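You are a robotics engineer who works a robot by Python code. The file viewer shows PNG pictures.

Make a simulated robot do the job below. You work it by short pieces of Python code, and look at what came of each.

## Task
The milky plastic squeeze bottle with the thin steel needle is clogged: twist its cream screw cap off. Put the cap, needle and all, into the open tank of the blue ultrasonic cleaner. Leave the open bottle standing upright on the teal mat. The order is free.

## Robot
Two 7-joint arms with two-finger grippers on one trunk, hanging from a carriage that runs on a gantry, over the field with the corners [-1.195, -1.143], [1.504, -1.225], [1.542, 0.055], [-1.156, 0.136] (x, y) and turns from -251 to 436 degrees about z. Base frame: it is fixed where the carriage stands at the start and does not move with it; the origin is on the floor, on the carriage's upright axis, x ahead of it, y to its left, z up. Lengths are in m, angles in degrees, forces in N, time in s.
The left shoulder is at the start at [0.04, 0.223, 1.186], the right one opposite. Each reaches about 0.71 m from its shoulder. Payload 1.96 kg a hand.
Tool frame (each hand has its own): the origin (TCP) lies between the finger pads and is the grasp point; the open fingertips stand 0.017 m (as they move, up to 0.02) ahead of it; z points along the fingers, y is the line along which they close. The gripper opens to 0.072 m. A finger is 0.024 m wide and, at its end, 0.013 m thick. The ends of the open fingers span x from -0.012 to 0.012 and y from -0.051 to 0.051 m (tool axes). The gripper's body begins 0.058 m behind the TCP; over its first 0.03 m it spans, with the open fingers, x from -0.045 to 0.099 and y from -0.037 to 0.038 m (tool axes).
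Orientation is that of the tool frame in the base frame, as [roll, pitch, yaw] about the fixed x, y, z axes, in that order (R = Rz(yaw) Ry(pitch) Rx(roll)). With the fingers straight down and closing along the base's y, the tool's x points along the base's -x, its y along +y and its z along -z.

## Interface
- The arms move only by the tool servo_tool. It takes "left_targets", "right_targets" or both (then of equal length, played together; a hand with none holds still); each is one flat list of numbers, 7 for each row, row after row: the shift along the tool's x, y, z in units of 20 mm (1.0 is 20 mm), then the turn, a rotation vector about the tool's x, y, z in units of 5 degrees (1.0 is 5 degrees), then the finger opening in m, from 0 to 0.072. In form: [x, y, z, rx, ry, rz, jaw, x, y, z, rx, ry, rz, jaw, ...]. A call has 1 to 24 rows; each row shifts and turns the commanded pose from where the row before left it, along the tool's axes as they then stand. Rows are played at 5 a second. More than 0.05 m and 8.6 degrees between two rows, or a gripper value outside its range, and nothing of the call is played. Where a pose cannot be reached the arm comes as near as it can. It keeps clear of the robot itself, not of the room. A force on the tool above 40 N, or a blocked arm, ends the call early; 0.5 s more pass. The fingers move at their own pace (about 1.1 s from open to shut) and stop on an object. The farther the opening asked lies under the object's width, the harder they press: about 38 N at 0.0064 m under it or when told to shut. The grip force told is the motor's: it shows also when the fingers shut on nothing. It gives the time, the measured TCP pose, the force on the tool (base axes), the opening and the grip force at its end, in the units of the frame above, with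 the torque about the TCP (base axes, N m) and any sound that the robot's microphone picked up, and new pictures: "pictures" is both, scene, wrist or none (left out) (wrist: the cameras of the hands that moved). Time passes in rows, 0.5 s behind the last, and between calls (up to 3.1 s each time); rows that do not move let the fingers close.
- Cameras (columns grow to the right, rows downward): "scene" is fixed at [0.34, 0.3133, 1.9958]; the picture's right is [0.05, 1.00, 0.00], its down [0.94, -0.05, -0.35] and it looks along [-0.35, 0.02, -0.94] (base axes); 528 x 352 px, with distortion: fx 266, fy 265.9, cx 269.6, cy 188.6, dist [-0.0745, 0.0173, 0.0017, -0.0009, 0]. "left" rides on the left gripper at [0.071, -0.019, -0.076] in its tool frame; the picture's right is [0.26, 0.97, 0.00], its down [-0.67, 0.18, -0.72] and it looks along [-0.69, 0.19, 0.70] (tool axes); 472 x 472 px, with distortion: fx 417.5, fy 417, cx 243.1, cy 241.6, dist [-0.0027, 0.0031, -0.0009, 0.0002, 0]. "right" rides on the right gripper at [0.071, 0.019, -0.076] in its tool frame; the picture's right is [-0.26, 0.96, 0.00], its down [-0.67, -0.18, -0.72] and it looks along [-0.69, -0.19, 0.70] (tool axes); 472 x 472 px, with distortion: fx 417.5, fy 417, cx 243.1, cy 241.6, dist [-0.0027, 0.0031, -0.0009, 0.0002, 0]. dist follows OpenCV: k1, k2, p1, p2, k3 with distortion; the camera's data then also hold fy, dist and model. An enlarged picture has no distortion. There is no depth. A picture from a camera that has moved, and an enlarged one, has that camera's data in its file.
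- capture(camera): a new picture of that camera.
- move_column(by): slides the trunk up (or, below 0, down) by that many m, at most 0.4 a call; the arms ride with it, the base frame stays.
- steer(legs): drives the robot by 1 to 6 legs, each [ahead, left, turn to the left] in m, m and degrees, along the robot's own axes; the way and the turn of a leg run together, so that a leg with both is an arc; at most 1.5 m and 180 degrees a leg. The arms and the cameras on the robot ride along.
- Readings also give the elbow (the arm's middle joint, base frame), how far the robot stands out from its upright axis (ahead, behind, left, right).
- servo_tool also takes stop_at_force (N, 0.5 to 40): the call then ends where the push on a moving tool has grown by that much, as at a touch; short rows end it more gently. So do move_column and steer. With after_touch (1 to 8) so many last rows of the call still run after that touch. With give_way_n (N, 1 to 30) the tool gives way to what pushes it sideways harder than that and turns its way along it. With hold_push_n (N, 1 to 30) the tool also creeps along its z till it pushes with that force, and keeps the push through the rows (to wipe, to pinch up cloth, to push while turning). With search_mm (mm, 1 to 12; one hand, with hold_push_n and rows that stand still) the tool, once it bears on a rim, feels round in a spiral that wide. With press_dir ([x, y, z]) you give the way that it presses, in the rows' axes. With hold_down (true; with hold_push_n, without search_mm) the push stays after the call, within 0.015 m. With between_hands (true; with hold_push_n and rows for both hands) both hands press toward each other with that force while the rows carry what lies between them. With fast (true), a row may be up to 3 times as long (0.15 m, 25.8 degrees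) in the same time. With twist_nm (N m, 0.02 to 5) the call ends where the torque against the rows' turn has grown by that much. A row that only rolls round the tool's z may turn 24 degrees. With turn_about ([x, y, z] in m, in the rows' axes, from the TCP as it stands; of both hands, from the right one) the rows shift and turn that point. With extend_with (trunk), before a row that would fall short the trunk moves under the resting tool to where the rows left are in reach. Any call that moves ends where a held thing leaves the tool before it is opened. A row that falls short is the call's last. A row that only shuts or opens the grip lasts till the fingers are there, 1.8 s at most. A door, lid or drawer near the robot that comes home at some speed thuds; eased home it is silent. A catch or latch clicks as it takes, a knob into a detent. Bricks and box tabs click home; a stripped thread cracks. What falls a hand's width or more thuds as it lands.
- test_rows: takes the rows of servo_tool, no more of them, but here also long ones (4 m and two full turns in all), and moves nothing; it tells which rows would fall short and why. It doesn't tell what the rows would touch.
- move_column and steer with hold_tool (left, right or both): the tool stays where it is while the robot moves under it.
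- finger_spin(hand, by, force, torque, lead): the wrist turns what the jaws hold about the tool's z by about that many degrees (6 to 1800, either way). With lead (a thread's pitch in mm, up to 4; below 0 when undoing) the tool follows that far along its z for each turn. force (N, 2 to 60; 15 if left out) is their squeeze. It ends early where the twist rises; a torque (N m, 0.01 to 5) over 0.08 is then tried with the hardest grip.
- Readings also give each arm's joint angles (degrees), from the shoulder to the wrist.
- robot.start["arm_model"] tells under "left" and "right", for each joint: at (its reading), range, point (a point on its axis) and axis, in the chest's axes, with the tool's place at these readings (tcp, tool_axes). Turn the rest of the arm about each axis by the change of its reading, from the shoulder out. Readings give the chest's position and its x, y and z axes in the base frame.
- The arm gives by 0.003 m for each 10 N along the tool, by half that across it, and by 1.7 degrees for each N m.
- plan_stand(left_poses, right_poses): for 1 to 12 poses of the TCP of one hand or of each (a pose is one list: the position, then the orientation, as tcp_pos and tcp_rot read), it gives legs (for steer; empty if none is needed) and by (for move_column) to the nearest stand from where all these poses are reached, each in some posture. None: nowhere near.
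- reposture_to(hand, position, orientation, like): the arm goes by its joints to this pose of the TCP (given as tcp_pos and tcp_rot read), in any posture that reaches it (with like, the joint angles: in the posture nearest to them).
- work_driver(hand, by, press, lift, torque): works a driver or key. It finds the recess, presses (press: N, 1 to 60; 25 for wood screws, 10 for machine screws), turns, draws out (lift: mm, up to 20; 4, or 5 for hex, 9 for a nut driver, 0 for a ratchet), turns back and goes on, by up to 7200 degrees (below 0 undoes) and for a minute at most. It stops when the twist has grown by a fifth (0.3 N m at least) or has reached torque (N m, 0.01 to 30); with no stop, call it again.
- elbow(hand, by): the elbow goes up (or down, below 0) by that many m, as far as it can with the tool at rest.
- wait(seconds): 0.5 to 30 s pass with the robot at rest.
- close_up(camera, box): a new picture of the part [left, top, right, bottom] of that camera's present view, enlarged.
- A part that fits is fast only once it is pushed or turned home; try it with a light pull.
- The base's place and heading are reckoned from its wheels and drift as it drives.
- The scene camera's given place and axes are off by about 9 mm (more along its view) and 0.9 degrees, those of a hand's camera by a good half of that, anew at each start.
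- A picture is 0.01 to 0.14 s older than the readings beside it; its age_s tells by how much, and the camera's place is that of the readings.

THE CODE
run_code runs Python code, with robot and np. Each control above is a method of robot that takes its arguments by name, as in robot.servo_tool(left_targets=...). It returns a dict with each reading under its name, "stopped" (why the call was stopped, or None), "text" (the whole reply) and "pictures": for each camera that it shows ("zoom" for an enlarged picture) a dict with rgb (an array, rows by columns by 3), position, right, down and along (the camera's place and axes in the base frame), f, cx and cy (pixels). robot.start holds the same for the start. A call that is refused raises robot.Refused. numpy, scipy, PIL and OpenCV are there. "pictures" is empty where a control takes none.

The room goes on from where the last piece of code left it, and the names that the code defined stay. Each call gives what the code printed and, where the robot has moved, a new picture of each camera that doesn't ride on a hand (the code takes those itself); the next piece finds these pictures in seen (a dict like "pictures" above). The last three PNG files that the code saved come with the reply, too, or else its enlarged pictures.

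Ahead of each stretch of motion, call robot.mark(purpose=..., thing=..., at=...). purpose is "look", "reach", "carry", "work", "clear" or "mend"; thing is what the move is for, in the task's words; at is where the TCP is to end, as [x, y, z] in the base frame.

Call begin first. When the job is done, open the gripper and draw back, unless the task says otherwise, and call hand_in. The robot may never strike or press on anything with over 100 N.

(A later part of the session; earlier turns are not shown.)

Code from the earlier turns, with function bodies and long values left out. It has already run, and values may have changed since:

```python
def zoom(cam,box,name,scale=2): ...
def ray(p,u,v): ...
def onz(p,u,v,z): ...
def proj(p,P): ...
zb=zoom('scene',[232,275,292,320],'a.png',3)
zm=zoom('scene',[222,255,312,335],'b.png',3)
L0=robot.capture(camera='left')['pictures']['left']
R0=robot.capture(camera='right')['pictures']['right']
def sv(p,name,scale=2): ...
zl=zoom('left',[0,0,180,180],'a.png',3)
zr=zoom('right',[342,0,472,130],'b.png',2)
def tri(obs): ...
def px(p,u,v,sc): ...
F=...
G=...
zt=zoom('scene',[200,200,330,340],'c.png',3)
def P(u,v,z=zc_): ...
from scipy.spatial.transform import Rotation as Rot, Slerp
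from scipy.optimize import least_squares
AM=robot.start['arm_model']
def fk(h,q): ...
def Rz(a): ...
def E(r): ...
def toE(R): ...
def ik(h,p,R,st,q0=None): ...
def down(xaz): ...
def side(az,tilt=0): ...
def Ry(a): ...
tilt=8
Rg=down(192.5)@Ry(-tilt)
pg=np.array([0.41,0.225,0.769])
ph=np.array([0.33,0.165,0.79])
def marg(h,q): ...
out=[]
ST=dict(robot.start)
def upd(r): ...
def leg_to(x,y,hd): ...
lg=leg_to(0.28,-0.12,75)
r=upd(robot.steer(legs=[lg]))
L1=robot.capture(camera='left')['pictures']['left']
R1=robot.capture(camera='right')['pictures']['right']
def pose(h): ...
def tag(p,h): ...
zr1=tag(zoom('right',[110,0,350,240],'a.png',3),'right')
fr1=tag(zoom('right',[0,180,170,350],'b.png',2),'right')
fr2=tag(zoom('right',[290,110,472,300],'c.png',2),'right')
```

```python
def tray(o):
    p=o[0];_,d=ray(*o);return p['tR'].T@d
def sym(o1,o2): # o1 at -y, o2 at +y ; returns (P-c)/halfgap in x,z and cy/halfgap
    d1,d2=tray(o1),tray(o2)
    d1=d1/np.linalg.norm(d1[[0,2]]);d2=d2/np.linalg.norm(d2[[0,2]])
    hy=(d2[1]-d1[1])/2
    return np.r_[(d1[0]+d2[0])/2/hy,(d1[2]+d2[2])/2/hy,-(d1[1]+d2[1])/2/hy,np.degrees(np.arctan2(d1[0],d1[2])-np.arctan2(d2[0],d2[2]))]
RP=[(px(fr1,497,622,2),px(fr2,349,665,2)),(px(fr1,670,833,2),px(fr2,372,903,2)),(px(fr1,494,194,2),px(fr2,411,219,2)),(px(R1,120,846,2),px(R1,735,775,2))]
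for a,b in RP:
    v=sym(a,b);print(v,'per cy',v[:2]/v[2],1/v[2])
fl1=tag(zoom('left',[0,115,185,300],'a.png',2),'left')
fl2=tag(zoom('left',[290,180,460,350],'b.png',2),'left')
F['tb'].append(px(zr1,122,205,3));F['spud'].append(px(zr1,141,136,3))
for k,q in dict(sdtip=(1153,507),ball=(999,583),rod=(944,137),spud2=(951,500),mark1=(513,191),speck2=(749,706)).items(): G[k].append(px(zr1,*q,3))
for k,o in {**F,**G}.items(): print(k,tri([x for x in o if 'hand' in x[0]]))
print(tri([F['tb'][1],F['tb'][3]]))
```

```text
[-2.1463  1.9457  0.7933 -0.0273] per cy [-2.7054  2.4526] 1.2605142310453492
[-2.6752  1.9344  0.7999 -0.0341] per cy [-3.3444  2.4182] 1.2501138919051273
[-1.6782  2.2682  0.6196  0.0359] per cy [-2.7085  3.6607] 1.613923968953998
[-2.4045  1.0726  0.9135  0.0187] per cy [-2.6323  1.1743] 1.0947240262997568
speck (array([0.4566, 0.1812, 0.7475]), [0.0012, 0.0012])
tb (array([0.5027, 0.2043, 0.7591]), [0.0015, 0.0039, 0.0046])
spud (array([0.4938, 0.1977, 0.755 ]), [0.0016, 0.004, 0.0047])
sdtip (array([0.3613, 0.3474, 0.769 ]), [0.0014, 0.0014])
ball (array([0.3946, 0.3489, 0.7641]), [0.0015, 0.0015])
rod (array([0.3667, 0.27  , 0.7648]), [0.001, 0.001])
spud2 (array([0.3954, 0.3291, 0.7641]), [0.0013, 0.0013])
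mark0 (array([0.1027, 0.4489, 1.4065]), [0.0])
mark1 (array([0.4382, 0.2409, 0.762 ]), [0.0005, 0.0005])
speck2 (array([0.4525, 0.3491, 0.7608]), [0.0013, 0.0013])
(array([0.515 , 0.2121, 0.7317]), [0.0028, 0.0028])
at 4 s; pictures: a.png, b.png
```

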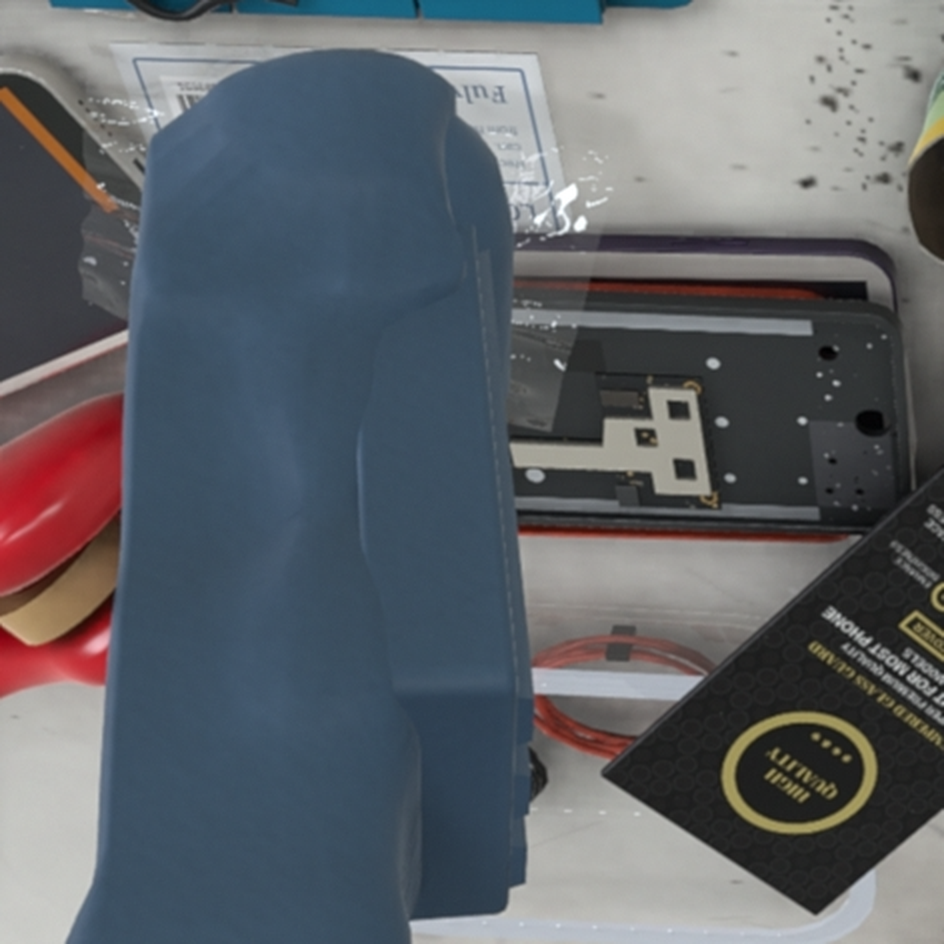

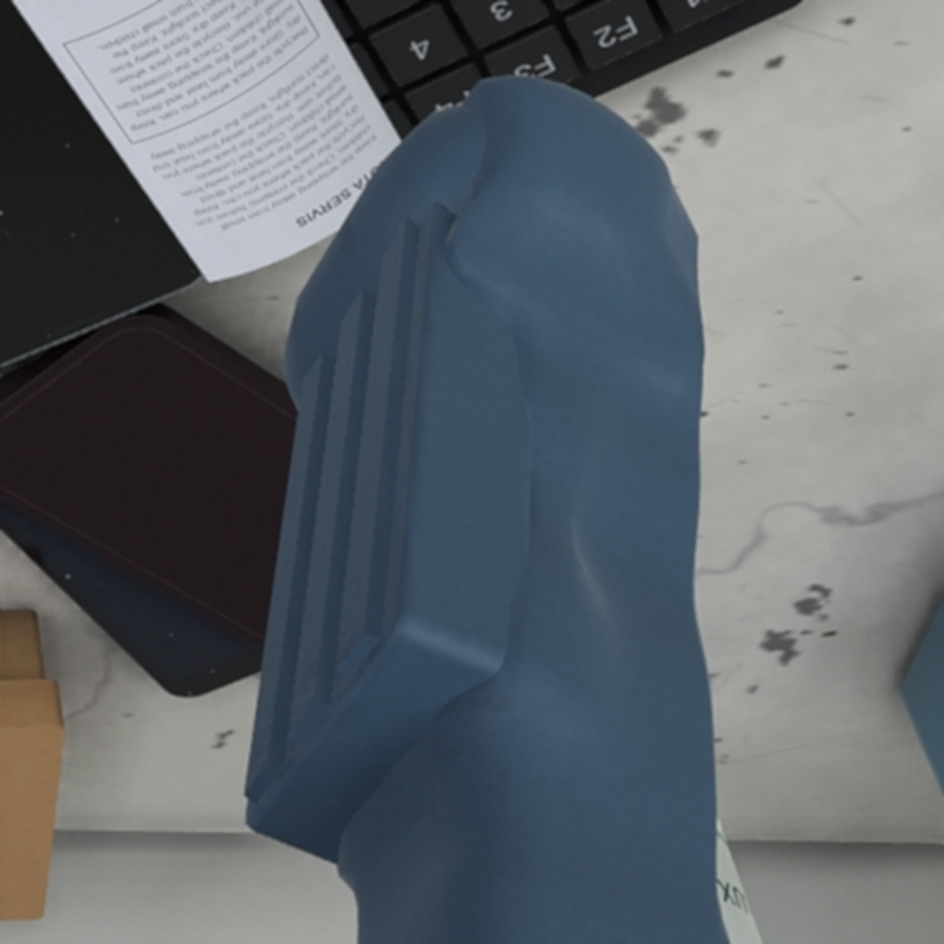

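```python
LP=[(px(fl1,517,692,2),px(fl2,404,624,2)),(px(fl1,506,912,2),px(fl2,248,826,2)),(px(fl1,475,227,2),px(fl2,437,202,2)),(px(L1,163,772,2),px(L1,761,836,2))]
for a,b in LP:
    v=sym(a,b);print(v,'per cy',v[:2]/v[2],1/v[2])
G['mark1']=G['mark1'][:2]
OBS={k:list(v) for k,v in {**F,**G}.items() if not k.startswith('mark')}
OBS['w1']=[px(zr,593,162,2),px(zb,361,814,3)]
OBS['w2']=[px(zr,247,305,2),px(zb,98,870,3)]
OBS['w3']=[px(zl,1110,857,3),px(zb,1199,883,3),px(zr1,688,634,3)]
OBS['w4']=[px(zl,1188,349,3),px(zb,1194,443,3),px(zr1,1035,467,3)]
OBS['cyan']=[px(L0,427,213,2),px(zm,1190,484,3),px(zr1,1290,1066,3)]
OBS['purp']=[px(L0,403,384,2),px(zm,1238,764,3),px(zr1,930,1340,3)]
OBS['dot']=[px(zb,1510,819,3),px(zr1,859,835,3),px(L0,383,229,2)]
OBS['qual']=[px(zt,1353,169,3),px(fl1,799,773,2)]
OBS['cardc']=[px(zt,1353,251,3),px(fl1,603,773,2)]
for p in (L0,zl,R0,zr): p['stand']=0
for p in (L1,R1,zr1,fr1,fr2,fl1,fl2): p['stand']=1
NOM={'left':np.array([.071,-.019,-.076]),'right':np.array([.071,.019,-.076])}
CAL={'left':np.zeros(6),'right':np.zeros(6),'scene':np.zeros(6),0:np.zeros(3),1:np.zeros(3),2:np.zeros(3)}
def cor(p,C=None):
    C=C or CAL;q=dict(p)
    A=np.c_[p['right'],p['down'],p['along']]
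    if 'hand' in p:
        c=C[p['hand']];T=p['tR']
        A=Rot.from_rotvec(T@c[3:]).as_matrix()@A;pos=0.5*(p['position']+p['tp']+T@NOM[p['hand']])+T@c[:3]
        b=C[p['stand']];Z=Rz(np.degrees(b[2]));A=Z@A;pos=Z@pos+[b[0],b[1],0]
    else:
        c=C['scene'];A=Rot.from_rotvec(c[3:]).as_matrix()@A;pos=p['position']+c[:3]
    q['position']=pos;q['right'],q['down'],q['along']=A.T
    return q
FLAT=['speck','w1','w2']
def BA():
    keys=list(OBS);X0=np.array([tri([(cor(o[0]),o[1],o[2]) for o in OBS[k]])[0] for k in keys])
    f0=np.array([[.0075,.0295,-.019],[-.0075,.0295,-.019],[.007,.038,.01],[.009,.0257,-.048]])
    def un(x):
        return {'left':x[:6],'right':x[6:12],'scene':x[12:18],0:x[18:21],1:np.zeros(3),2:x[21:24]},x[24:36].reshape(4,3),x[36:].reshape(-1,3)
    def f(x):
        C,fp,X=un(x);r=[]
        for h in('left','right'): r+=list(C[h][:3]/.003)+list(C[h][3:]/.005)
        r+=list(C['scene'][:3]/[.006,.006,.012])+list(C['scene'][3:]/.01)+list(C[0]/[.004,.004,.01])+list(C[2]/[.008,.008,.012])
        for k,Xk in zip(keys,X):
            for p,u,v in OBS[k]:
                o,d=ray(cor(p,C),u,v);r+=list(np.cross(Xk-o,d)/.0007)
        for h,PP in(('left',LP),('right',RP)):
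            for (a,b),q in zip(PP,fp):
                for o,sg in((a,-1),(b,1)):
                    d=Rot.from_rotvec(C[h][3:]).apply(tray(o));r+=list(np.cross(q*[1,sg,1]-NOM[h]-C[h][:3],d)/.0003)
        r+=[(fp[0,0]+fp[1,0])/.0004,(fp[0,1]-fp[1,1])/.0004,(fp[0,2]-fp[1,2])/.0006]
        zf=np.array([X[keys.index(k),2] for k in FLAT]);r+=list((zf-zf.mean())/.0005)
        return np.array(r)
    x0=np.r_[CAL['left'],CAL['right'],CAL['scene'],CAL[0],CAL[2],f0.ravel(),X0.ravel()]
    s_=least_squares(f,x0,x_scale=0.003,max_nfev=15)
    C,fp,X=un(s_.x);CAL.update(C);sd=np.sqrt(np.diag(np.linalg.inv(s_.jac.T@s_.jac)))
    print('cost',s_.cost,len(s_.fun));[print(k,v) for k,v in C.items()];print(fp)
    for k,Xk,e in zip(keys,X,sd[36:].reshape(-1,3)): print(k,Xk,e)
    return dict(zip(keys,X))
PT=BA()
zmat=PT['speck'][2]
def P(u,v,z): return onz(*px(cor(zb),u,v,3),z)
zc_=zmat+0.0185
bot=P(706,838,zc_);tip=P(520,47,zc_);print(bot,tip,np.degrees(np.arctan2(*(tip-bot)[[1,0]])))
print('edge',P(52,100,zmat),P(22,1000,zmat))
```

```text
[-2.3046  2.0039 -0.6006 -0.4138] per cy [ 3.8372 -3.3366] -1.665063289867894
[-2.8306  2.0032 -0.5957 -0.094 ] per cy [ 4.7519 -3.3629] -1.6787891326510982
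[-1.7888  2.3184 -0.4616 -0.1306] per cy [ 3.8752 -5.0224] -2.1663029698425134
[-2.5821  1.1441 -0.6847 -0.1445] per cy [ 3.7714 -1.6711] -1.4605849890807323
cost 11.916821502199376 225
left [ 0.0034  0.002  -0.0004 -0.0011  0.0027  0.005 ]
right [-0.0012  0.0036  0.0011 -0.0023  0.0069 -0.0051]
scene [-0.0036 -0.0021  0.0117 -0.0138 -0.002   0.0026]
0 [-0.0023  0.0052 -0.0026]
1 [0. 0. 0.]
2 [-0. -0.  0.]
[[ 0.0077  0.029  -0.018 ]
 [-0.0077  0.029  -0.018 ]
 [ 0.0075  0.0374  0.0105]
 [ 0.0092  0.0252 -0.0473]]
speck [0.4479 0.1881 0.7521] [0.0026 0.0021 0.0043]
tb [0.4954 0.2084 0.7608] [0.0028 0.0022 0.0044]
spud [0.4867 0.202  0.7564] [0.0028 0.0022 0.0044]
sdtip [0.3579 0.352  0.7578] [0.002  0.0026 0.0042]
ball [0.3916 0.3532 0.7537] [0.0022 0.0026 0.0042]
rod [0.3629 0.2727 0.7543] [0.0019 0.0023 0.0042]
spud2 [0.3922 0.3329 0.754 ] [0.0022 0.0025 0.0042]
speck2 [0.4499 0.353  0.7517] [0.0025 0.0027 0.0043]
w1 [0.4333 0.1749 0.7522] [0.0025 0.0021 0.0043]
w2 [0.4407 0.1254 0.7522] [0.0026 0.0021 0.0043]
w3 [0.4523 0.3323 0.7521] [0.0025 0.0026 0.0043]
w4 [0.3754 0.336  0.7514] [0.0021 0.0025 0.0042]
cyan [0.3677 0.4077 0.8668] [0.0019 0.0027 0.0033]
purp [0.4446 0.4133 0.8927] [0.0023 0.0028 0.0031]
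dot [0.444  0.3912 0.7524] [0.0025 0.0028 0.0043]
qual [0.08   0.6334 0.8042] [0.0017 0.0042 0.0043]
cardc [0.1326 0.6239 0.813 ] [0.0017 0.0041 0.0042]
[0.4389 0.2409 0.7706] [0.2978 0.2093 0.7706] -167.36273868307
edge [0.3028 0.1158 0.7521] [0.4622 0.111  0.7521]
at 4 s; pictures: none, as the robot has not moved
```

```python
def rows_from(poses,p0,R0_,jaws):
    rows=[];p,R=p0,R0_
    for (q,S),j in zip(poses,jaws):
        rows+=list(R.T@(q-p)/.02)+list(np.degrees(Rot.from_matrix(R.T@S).as_rotvec())/5)+[float(np.clip(j,0,.072))]
        p,R=q,S
    return [float(v) for v in rows]
def ease(n):
    t=np.arange(1,n+1)/n;return 0.5*t+0.5*(t*t*(3-2*t))
def path(h,p1,R1_,jaw,n=None,ctrl=None,vmax=.03,wmax=6.,start=None,rs=None):
    p0,R0_=start or pose(h);p1=np.array(p1,float)
    rv=Rot.from_matrix(R0_.T@R1_).as_rotvec()
    cp=[p0]+[np.array(c,float) for c in (ctrl or [])]+[p1]
    def bez(t):
        c=list(cp)
        while len(c)>1: c=[a*(1-t)+b*t for a,b in zip(c,c[1:])]
        return c[0]
    if n is None:
        L=sum(np.linalg.norm(bez((i+1)/20)-bez(i/20)) for i in range(20))
        n=int(max(2,np.ceil(L/vmax),np.ceil(np.degrees(np.linalg.norm(rv))/wmax)))
    ps=[(bez(t),R0_@Rot.from_rotvec(rv*(rs(t) if rs else t)).as_matrix()) for t in ease(n)]
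    return rows_from(ps,p0,R0_,[jaw]*n)
def brief(r,hs=('left','right')):
    print('stopped:',r['stopped'],'clock',r.get('clock'))
    for l in r['text'].split('\n'):
        if not(l.startswith(('clock','stands','chest axes','trunk tr')) or any(l.startswith(x) for x in('left','right') if x not in hs)): print(l)
STAND=1
def cap_(h,name=None):
    p=tag(robot.capture(camera=h)['pictures'][h],h);p['stand']=STAND
    if name: sv(p,name)
    return p
def zm_(h,box,name,sc=2):
    p=tag(zoom(h,box,name,sc),h);p['stand']=STAND;return p
tilt=12;azb=192.6
ub=np.array([np.cos(np.radians(azb)),np.sin(np.radians(azb)),0])
Rg=down(azb)@Ry(-tilt)
pg=bot+ub*0.032;pg[2]=zmat+0.0225
pre=pg-0.075*Rg[:,2]
rows=path('right',pre,Rg,0.05)
t=robot.test_rows(right_targets=rows);print(len(rows)//7,t['text'],pre)
```

```text
11 every row is in reach [0.3924 0.2306 0.848 ]
at 4 s; pictures: scene
```

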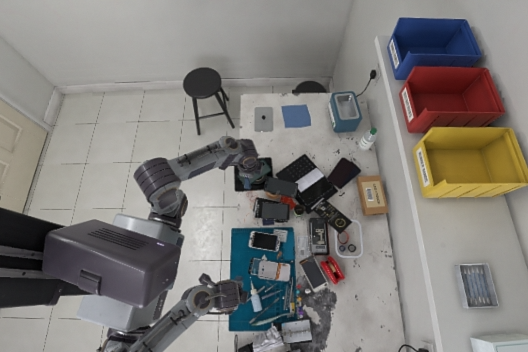

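```python
robot.mark(purpose='reach',thing='squeeze bottle',at=[float(v) for v in pg])
r=upd(robot.servo_tool(right_targets=rows));brief(r)
R2=cap_('right','a.png')
zr2=zm_('right',[130,0,400,270],'b.png',3)
print(pre,toE(Rg))
```

```text
stopped: None clock 6.5
left_tcp_pos: [-0.0415, 0.2439, 1.1343]
left_tcp_rot: [-179.9, 0.0, -104.5]
left_contact_force: [0.2, 0.5, -0.2]
left_wrist_torque: [-0.03, 0.02, -0.02]
left_grip_width: 0.0721
left_grip_force: 0.0
left_joint angles: [169.6, -4.8, -48.6, 121.3, -18.8, -53.8, -32.4]
left_elbow: [0.0924, 0.0474, 1.4418]
right_tcp_pos: [0.3949, 0.231, 0.8488]
right_tcp_rot: [179.9, 12.1, -167.2]
right_contact_force: [0.8, 0.2, 0.0]
right_wrist_torque: [0.02, 0.0, -0.02]
right_grip_width: 0.0499
right_grip_force: 0.0
right_joint angles: [102.6, -16.2, 44.2, 84.0, 53.5, -13.1, 72.0]
right_elbow: [0.4794, 0.1269, 1.2209]
right joints allow a turn about the tool's z of: [110.0, -250.0]
robot x, y, heading: [0.2775, -0.1086, 75.6]
chest position: [0.2791, -0.1115, 1.1853]
[0.3924 0.2306 0.848 ] [-180.    12.  -167.4]
at 7 s; pictures: scene, a.png, b.png
```

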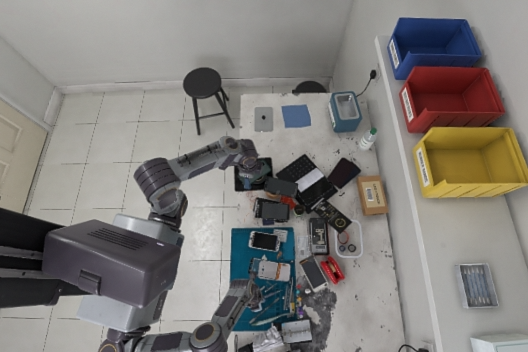

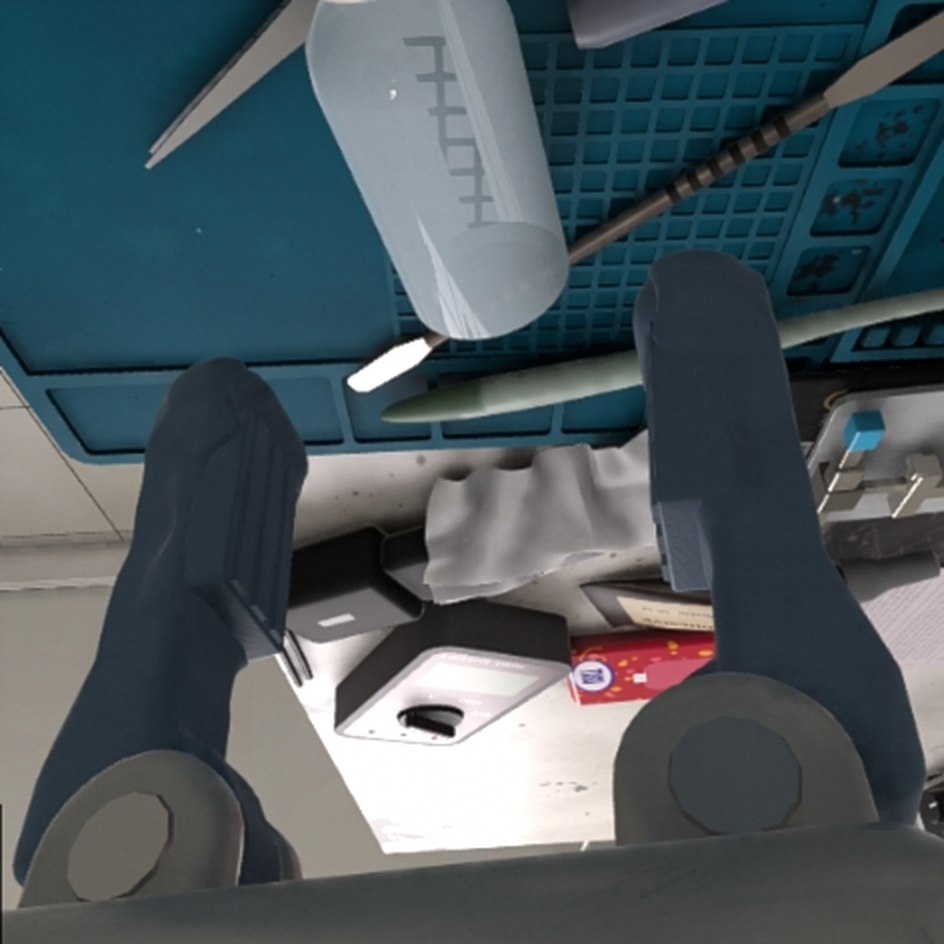

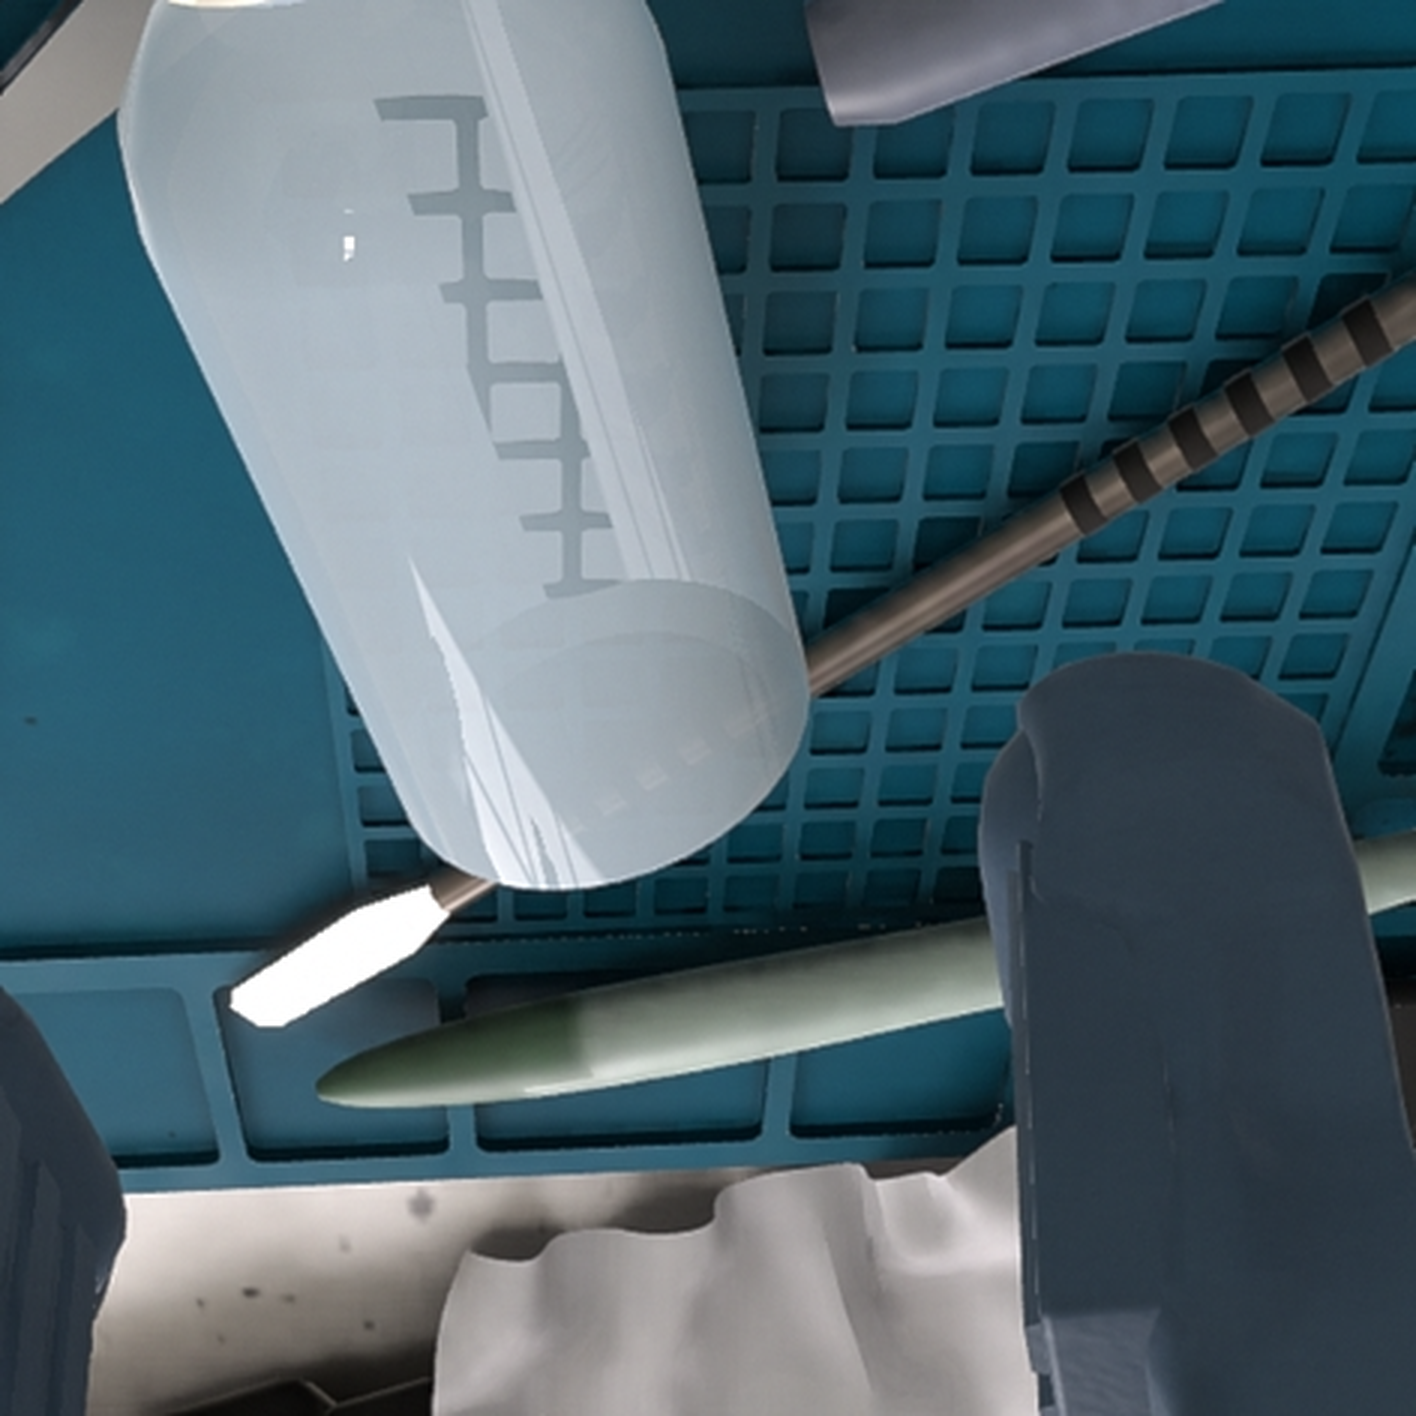

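```python
OBS['speck'].append(px(zr2,30,720,3));OBS['tb'].append(px(zr2,316,1090,3));OBS['spud'].append(px(zr2,243,1016,3))
OBS['w1'].append(px(R2,198.5,230,2));OBS['w3'].append(px(R2,854,256,2))
OBS['tspot']=[px(zr2,422,1206,3),px(zr,826,710,2),px(zr1,12,323,3)]
OBS['tspot2']=[px(zr2,250,1293,3),px(zr,668,838,2)]
PT=BA();zmat=PT['speck'][2]
SIL=[px(zr2,145,250,3),px(zr2,280,540,3),px(zr2,400,797,3),px(zr2,668,60,3),px(zr2,737,360,3),px(zr2,803,657,3),
 px(zb,545,560,3),px(zb,607,835,3),px(zb,727,505,3),px(zb,792,790,3),
 px(zl,158,265,3),px(zl,289,680,3),px(zl,458,250,3),px(zl,555,640,3),px(zr1,540,2,3),px(zr1,428,122,3),px(zr1,795,60,3),px(zr1,570,292,3)]
RIM=[px(zr2,560,890,3),px(zr2,700,852,3),px(zr2,470,874,3),px(zl,410,729,3),px(zl,500,709,3),px(zr1,455,240,3),px(zr1,500,285,3)]
def ax(az,el): return np.array([np.cos(el)*np.cos(az),np.cos(el)*np.sin(az),np.sin(el)])
def cray(o): return ray(cor(o[0]),o[1],o[2])
def f(x):
    c=x[:3];u=ax(x[3],x[4]);r=[]
    for o_ in SIL:
        o,d=cray(o_);n=np.cross(d,u);r.append(abs((c-o)@n)/np.linalg.norm(n)-x[5])
    for o_ in RIM:
        o,d=cray(o_);q=o+d*((c-o)@u)/(d@u);r.append((np.linalg.norm(q-c)-x[5])*abs(d@u))
    return np.array(r)
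s_=least_squares(f,np.r_[bot,np.radians(192.6),0,.0175]);print(s_.x[:3],np.degrees(s_.x[3:5]),s_.x[5],s_.fun)
c0=s_.x[:3];u0=ax(*s_.x[3:5]);n0=np.cross([0,0,1],u0)
def along(o_,c,u):
    o,d=cray(o_);t=np.linalg.lstsq(np.c_[u,-d],o-c,rcond=None)[0];return t[0],np.linalg.norm(c+u*t[0]-o-d*t[1])
for n,q in dict(bot=(708,843),capb=(613,448),capt=(587,335),cone=(555,196),tip=(520,47)).items(): print(n,np.array(along(px(zb,*q,3),c0,u0)))
sd_,e=tri([(cor(o[0]),o[1],o[2]) for o in [px(zr2,835,124,3),px(zb,800,563,3),px(zr1,762,155,3)]]);print('screwdriver',sd_,e,(sd_-c0)@u0,(sd_-c0)@n0)
```

```text
cost 13.884868110842252 255
left [ 0.0044  0.0016 -0.0002 -0.0025  0.0052  0.0044]
right [-0.0002  0.0042  0.0013 -0.0008  0.0097 -0.0035]
scene [-0.0039 -0.0038  0.0124 -0.0138 -0.0021  0.0018]
0 [-0.0011  0.0037 -0.0038]
1 [0. 0. 0.]
2 [ 0. -0.  0.]
[[ 0.0078  0.0295 -0.0167]
 [-0.0078  0.0295 -0.0168]
 [ 0.0078  0.038   0.0121]
 [ 0.0091  0.0257 -0.0465]]
speck [0.4479 0.186  0.7497] [0.0012 0.0007 0.0024]
tb [0.4958 0.2062 0.7579] [0.0013 0.0007 0.0024]
spud [0.4869 0.1998 0.754 ] [0.0013 0.0007 0.0024]
sdtip [0.3579 0.3503 0.7558] [0.0011 0.0008 0.0028]
ball [0.3916 0.3514 0.7516] [0.0012 0.0007 0.0028]
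rod [0.3628 0.2708 0.7523] [0.001  0.0007 0.0028]
spud2 [0.3923 0.3311 0.7519] [0.0012 0.0007 0.0028]
speck2 [0.4502 0.3512 0.7495] [0.0014 0.0007 0.0028]
w1 [0.4332 0.1728 0.7497] [0.0012 0.0008 0.0024]
w2 [0.4406 0.1231 0.7497] [0.0013 0.0009 0.0024]
w3 [0.4527 0.3304 0.75  ] [0.0013 0.0006 0.0024]
w4 [0.3754 0.3343 0.7493] [0.0012 0.0007 0.0028]
cyan [0.3677 0.406  0.8655] [0.0012 0.0008 0.0025]
purp [0.4447 0.4115 0.8915] [0.0014 0.0008 0.0024]
dot [0.4443 0.3896 0.7501] [0.0014 0.0007 0.0028]
qual [0.0794 0.6328 0.8017] [0.0016 0.0026 0.0032]
cardc [0.1321 0.6231 0.8105] [0.0016 0.0023 0.003 ]
tspot [0.5321 0.2141 0.748 ] [0.0015 0.0008 0.0024]
tspot2 [0.5496 0.1897 0.7481] [0.0017 0.0009 0.0024]
[0.4384 0.2387 0.7666] [192.4831  -0.0837] 0.01769982341259428 [ 0.0003  0.0002  0.0001  0.0003  0.0004  0.0003 -0.0002 -0.0001  0.0004 -0.0002 -0.      0.0004 -0.     -0.0006 -0.0002 -0.0001 -0.0007  0.0004 -0.0005
 -0.0003 -0.0003 -0.     -0.0004  0.0007  0.0005]
bot [-0.0016  0.0001]
capb [0.0694 0.0004]
capt [0.0902 0.0003]
cone [0.1161 0.0002]
tip [0.1444 0.0003]
screwdriver [0.393  0.2573 0.7542] [0.0004, 0.0004, 0.0007] 0.040331105842000975 -0.02795959979927937
at 7 s; pictures: none, as the robot has not moved
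```

```python
azb=192.5;Rg=down(azb)@Ry(-tilt)
pg=c0+u0*0.0285;pg[2]=0.772
rows=path('right',pg,Rg,0.05,n=6)
r=upd(robot.servo_tool(right_targets=rows));brief(r,('right',));print(pg)
err=pose('right')[0]-pg
if r['stopped'] is None and np.abs(err).max()<0.003:
    r=upd(robot.servo_tool(right_targets=[0,0,0,0,0,0,0.031]));brief(r,('right',))
R3=cap_('right','a.png')
```

```text
stopped: None clock 8.2
right_tcp_pos: [0.4074, 0.2323, 0.7741]
right_tcp_rot: [179.5, 12.2, -167.9]
right_contact_force: [2.1, 0.4, 7.0]
right_wrist_torque: [0.22, 0.05, -0.07]
right_grip_width: 0.0499
right_grip_force: 0.0
right_joint angles: [87.6, -17.1, 38.3, 70.7, 51.3, -7.6, 66.0]
right_elbow: [0.4768, 0.1286, 1.156]
right joints allow a turn about the tool's z of: [140.0, -240.0]
robot x, y, heading: [0.2775, -0.1086, 75.6]
chest position: [0.2804, -0.1129, 1.1876]
[0.4106 0.2325 0.772 ]
at 8 s; pictures: scene, a.png
```

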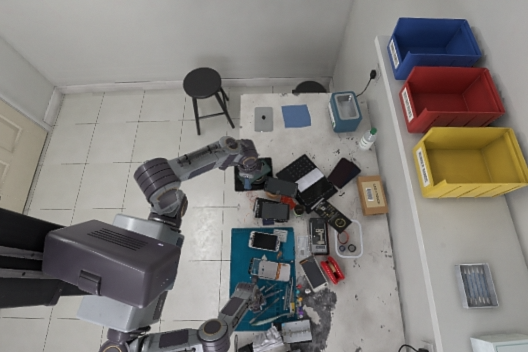

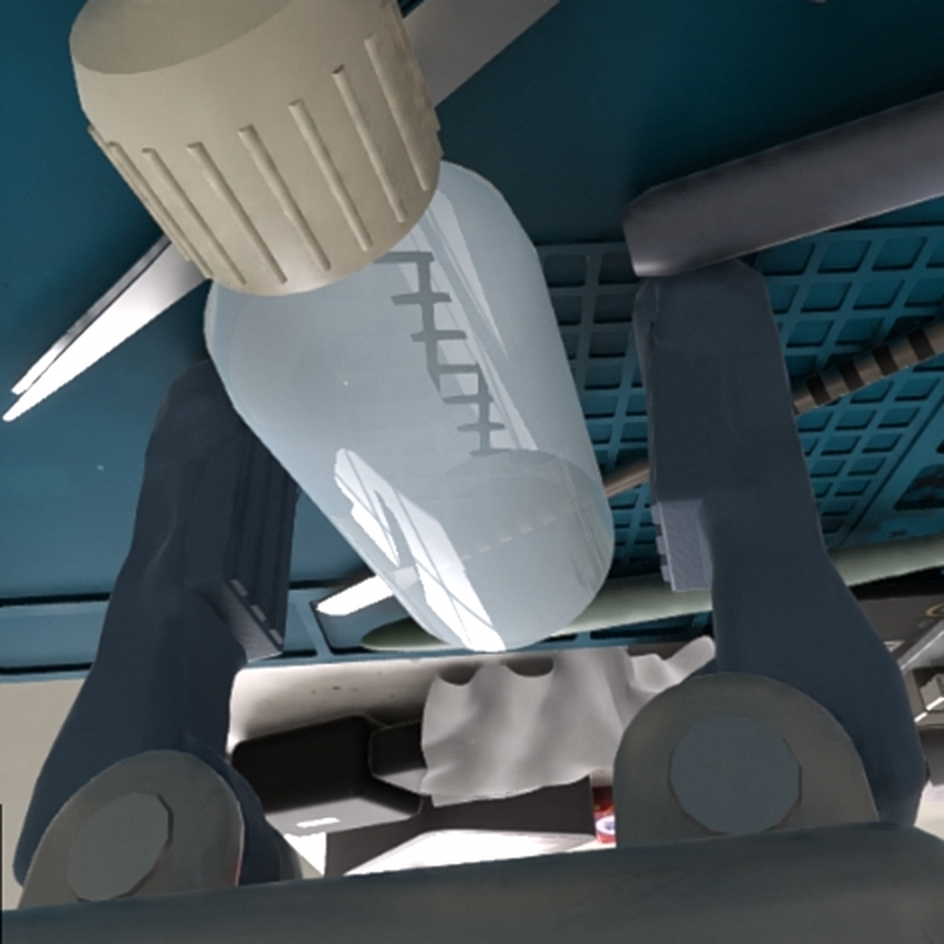

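```python
zr3=zm_('right',[260,60,440,240],'a.png',2)
SIL3=[px(R3,240,416,2),px(R3,330,521,2),px(R3,420,622,2),px(R3,538,262,2),px(R3,575,385,2),px(R3,609,510,2)]
def fit_t(SILs,RIMs,x0,rad=0.0177,fixdir=False):
    def f(x):
        c=x[:3];u=ax(x[3],x[4]);r=[]
        for o_ in SILs:
            o,d=cray(o_[:3]);n=np.cross(d,u);r.append(abs((c-o)@n)/np.linalg.norm(n)-(o_[3] if len(o_)>3 else rad))
        for o_ in RIMs:
            hh,rr=(o_[3],o_[4]) if len(o_)>3 else (0,rad)
            o,d=cray(o_[:3]);cc=c+u*hh;q=o+d*((cc-o)@u)/(d@u);r.append((np.linalg.norm(q-cc)-rr)*abs(d@u))
        if fixdir: r+=list((x[3:]-x0[3:]))
        return np.array(r)
    s_=least_squares(f,x0);print(s_.x[:3],np.degrees(s_.x[3:5]),s_.fun);return s_.x[:3],ax(*s_.x[3:5])
c1,u1=fit_t(SIL3,[px(R3,495,652,2),px(R3,570,621,2)],np.r_[c0,np.radians(192.5),0],fixdir=True)
print(c0, onz(cor(R3),*px(R3,101,467,2)[1:],zmat),PT['w1'])
print(R3['tR'].T@(R3['position']-R3['tp']),R2['tR'].T@(R2['position']-R2['tp']))
```

```text
[0.4353 0.2381 0.768 ] [192.5005   0.0003] [ 0.0001  0.0001 -0.0003 -0.0001  0.0001  0.      0.0002 -0.0001  0.      0.    ]
[0.4384 0.2387 0.7666] [0.4321 0.1727 0.7497] [0.4332 0.1728 0.7497]
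[ 0.0706  0.0197 -0.0744] [ 0.0706  0.0192 -0.075 ]
at 8 s; pictures: a.png
```

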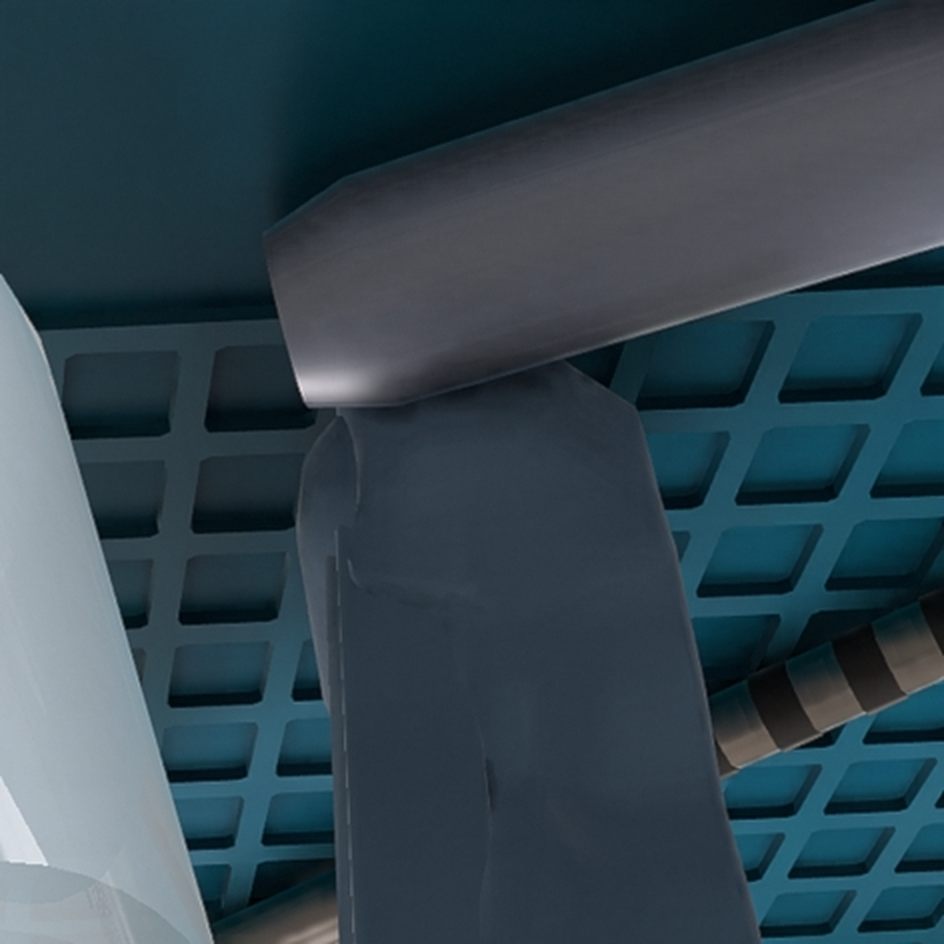

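```python
d=pose('right')[1].T@np.array([0,0,0.0035])/0.02
r=upd(robot.servo_tool(right_targets=[float(v) for v in d]+[0,0,0,0.046]+[0,0,0,0,0,0,0.031]));brief(r,('right',))
R4=cap_('right','a.png')
```

```text
stopped: None clock 9.1
right_tcp_pos: [0.4076, 0.2321, 0.7761]
right_tcp_rot: [-180.0, 12.1, -167.9]
right_contact_force: [0.3, -0.2, -0.7]
right_wrist_torque: [-0.02, -0.01, 0.03]
right_grip_width: 0.0322
right_grip_force: 3.1
right_joint angles: [88.0, -17.1, 38.5, 70.8, 51.5, -8.1, 66.0]
right_elbow: [0.476, 0.1279, 1.1576]
right joints allow a turn about the tool's z of: [140.0, -240.0]
robot x, y, heading: [0.2775, -0.1086, 75.6]
chest position: [0.28, -0.1131, 1.1873]
at 9 s; pictures: scene, a.png
```

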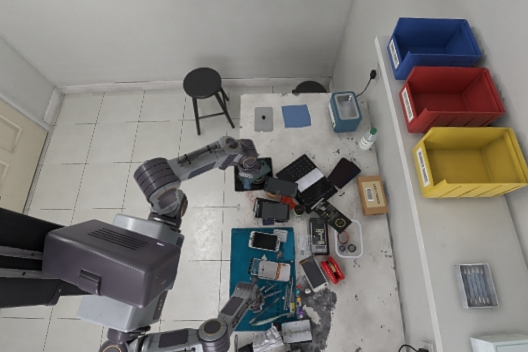

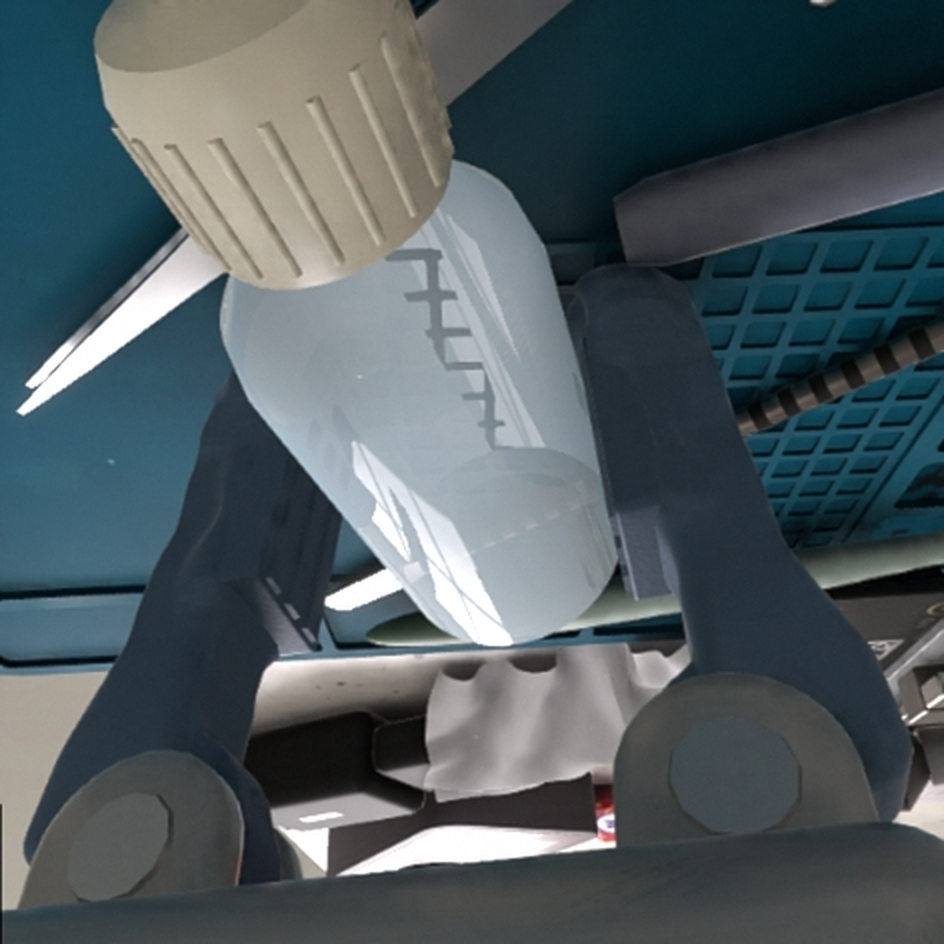

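```python
azh=97;Rh=side(azh,tilt)
spot=np.array([0.34,0.174,0.751])
bt=Rg.T@(np.array([0,0,-0.008])-ub*0.030) # bottle foot in tool frame
ph=spot-Rh@bt;print(bt,ph)
p0,_=pose('right')
def rs(t): 
    t=np.clip((t-0.08)/0.88,0,1);return t
rows=[0,0,0,0,0,0,0.0285]+path('right',ph+[0,0,0.022],Rh,0.0285,n=22,ctrl=[p0+[0,0,0.10],ph+[0,0,0.10]],rs=rs)
a=np.array(rows).reshape(-1,7);print(np.linalg.norm(a[:,3:6],axis=1).max()*5)
t=robot.test_rows(right_targets=rows);print(t['text'])
```

```text
[-0.0277  0.0001  0.0141] [0.3409 0.1661 0.781 ]
7.931162509647269
every row is in reach
at 9 s; pictures: scene
```

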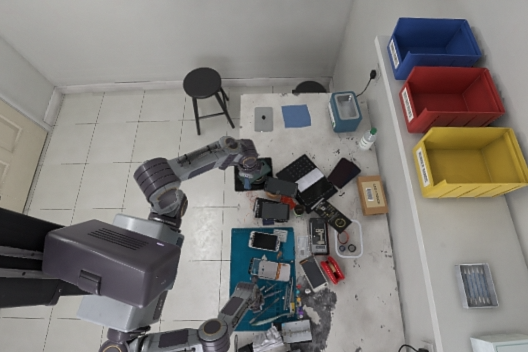

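```python
robot.mark(purpose='carry',thing='squeeze bottle',at=[float(v) for v in ph])
r=upd(robot.servo_tool(right_targets=rows));brief(r,('right',));print(toE(Rh))
R5=cap_('right','a.png')
zs5=zoom('scene',[185,250,285,320],'b.png',3)
```

```text
stopped: None clock 15.0
right_tcp_pos: [0.3425, 0.1638, 0.8014]
right_tcp_rot: [-179.3, -78.0, 96.5]
right_contact_force: [-0.6, -0.7, -0.9]
right_wrist_torque: [-0.01, 0.03, 0.01]
right_grip_width: 0.0322
right_grip_force: 15.9
right_joint angles: [20.5, 13.1, 64.6, 84.3, -81.5, 23.9, 28.2]
right_elbow: [0.5565, -0.0644, 0.9404]
right joints allow a turn about the tool's z of: [180.0, -200.0]
robot x, y, heading: [0.2775, -0.1086, 75.6]
chest position: [0.28, -0.1132, 1.1871]
[180. -78.  97.]
at 15 s; pictures: scene, a.png, b.png
```

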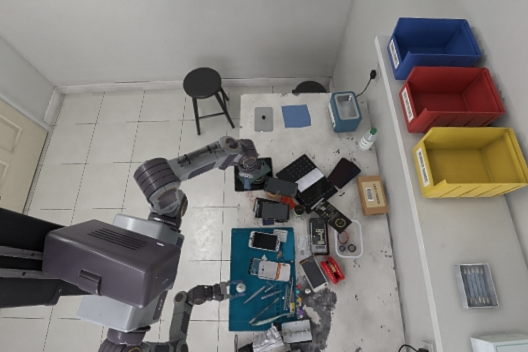

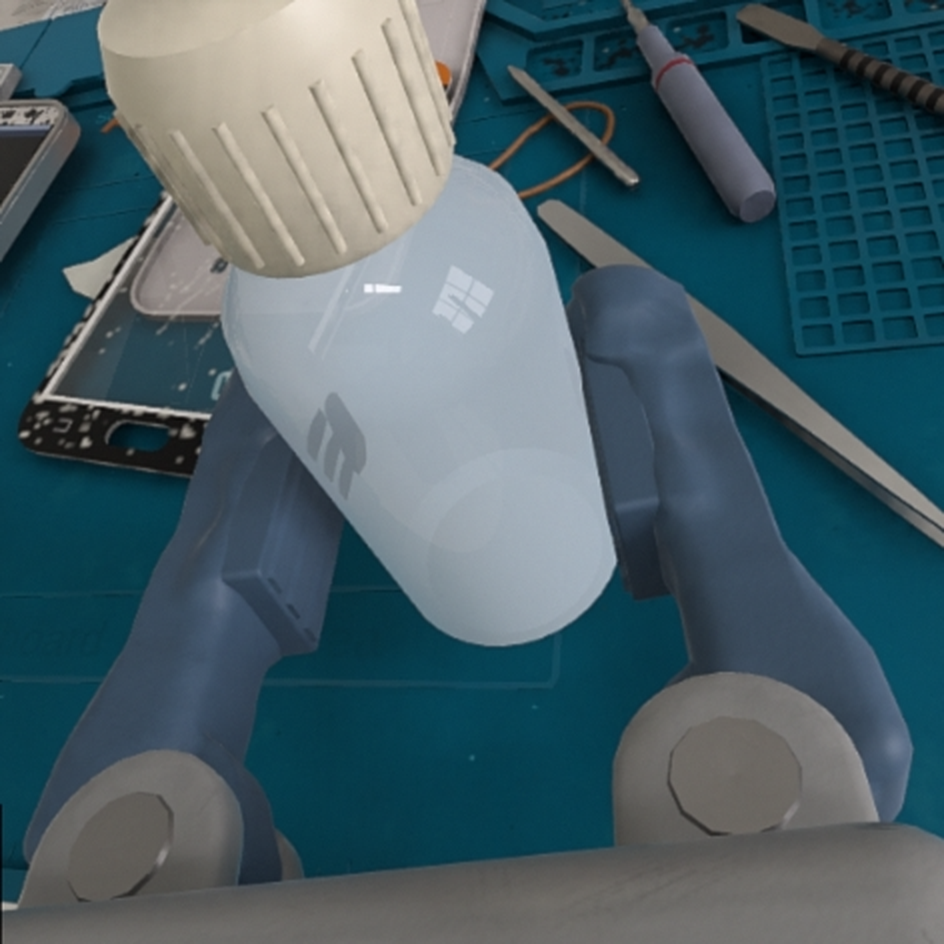

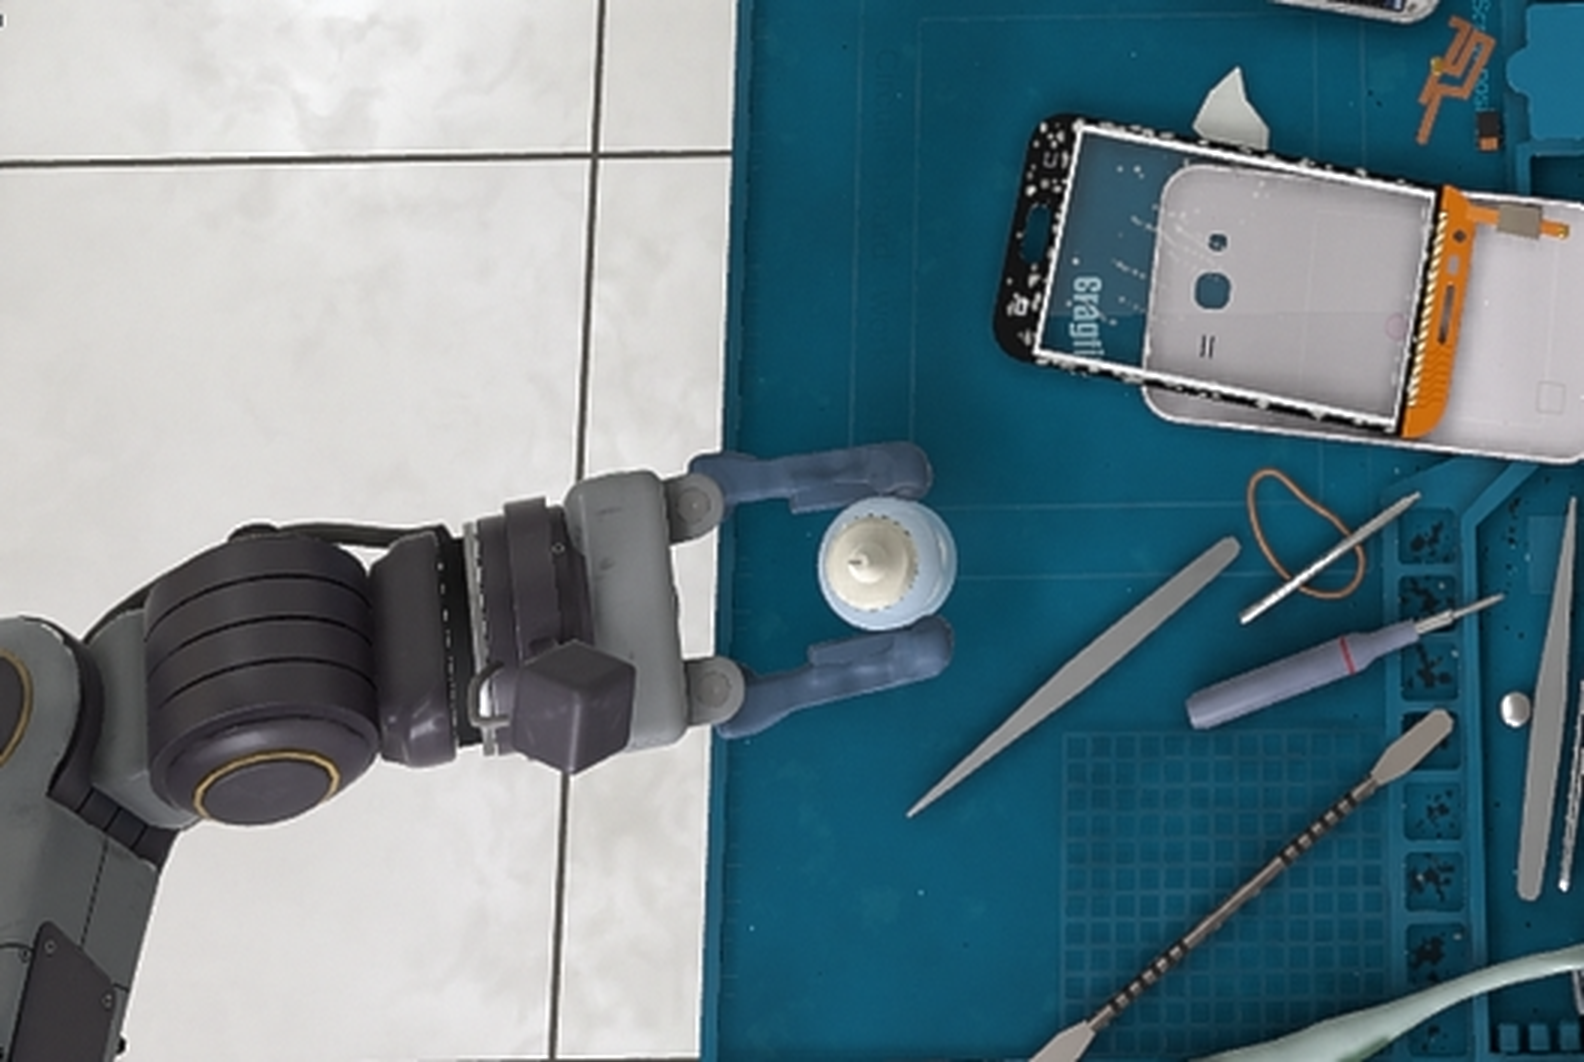

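```python
zs6=zoom('scene',[228,279,252,295],'a.png',3)
SIL5=[px(R5,245,390,2),px(R5,330,501,2),px(R5,422,612,2),px(R5,550,258,2),px(R5,581,380,2),px(R5,612,530,2)]
SIL4=[px(R4,247,400,2),px(R4,330,504,2),px(R4,422,611,2),px(R4,550,260,2),px(R4,581,380,2),px(R4,613,530,2)]
c5,u5=fit_t(SIL5,[px(R5,498,646,2),px(R5,575,620,2)],np.r_[.34,.17,.773,0,np.radians(89)]);print(u5)
c4,u4=fit_t(SIL4,[px(R4,503,645,2),px(R4,575,618,2)],np.r_[c0,np.radians(192.5),0]);print(u4)
print(R4['tR'].T@u4,R5['tR'].T@u5,R4['tR'].T@(c4-R4['tp']),R5['tR'].T@(c5-R5['tp']))
```

```text
[0.3404 0.1732 0.7662] [-46.13    87.4504] [-0.0001  0.0002 -0.     -0.0002  0.0002 -0.0001 -0.0002  0.0002]
[ 0.0308 -0.0321  0.999 ]
[0.4409 0.2379 0.7658] [190.9951   2.7962] [-0.0001  0.0002 -0.     -0.0002  0.0002 -0.0001 -0.0001  0.0001]
[-0.9805 -0.1905  0.0488]
[ 0.9662  0.0193 -0.257 ] [ 0.9698  0.024  -0.2426] [-0.0309 -0.0013  0.0171] [-0.0324 -0.0008  0.0167]
at 15 s; pictures: a.png
```

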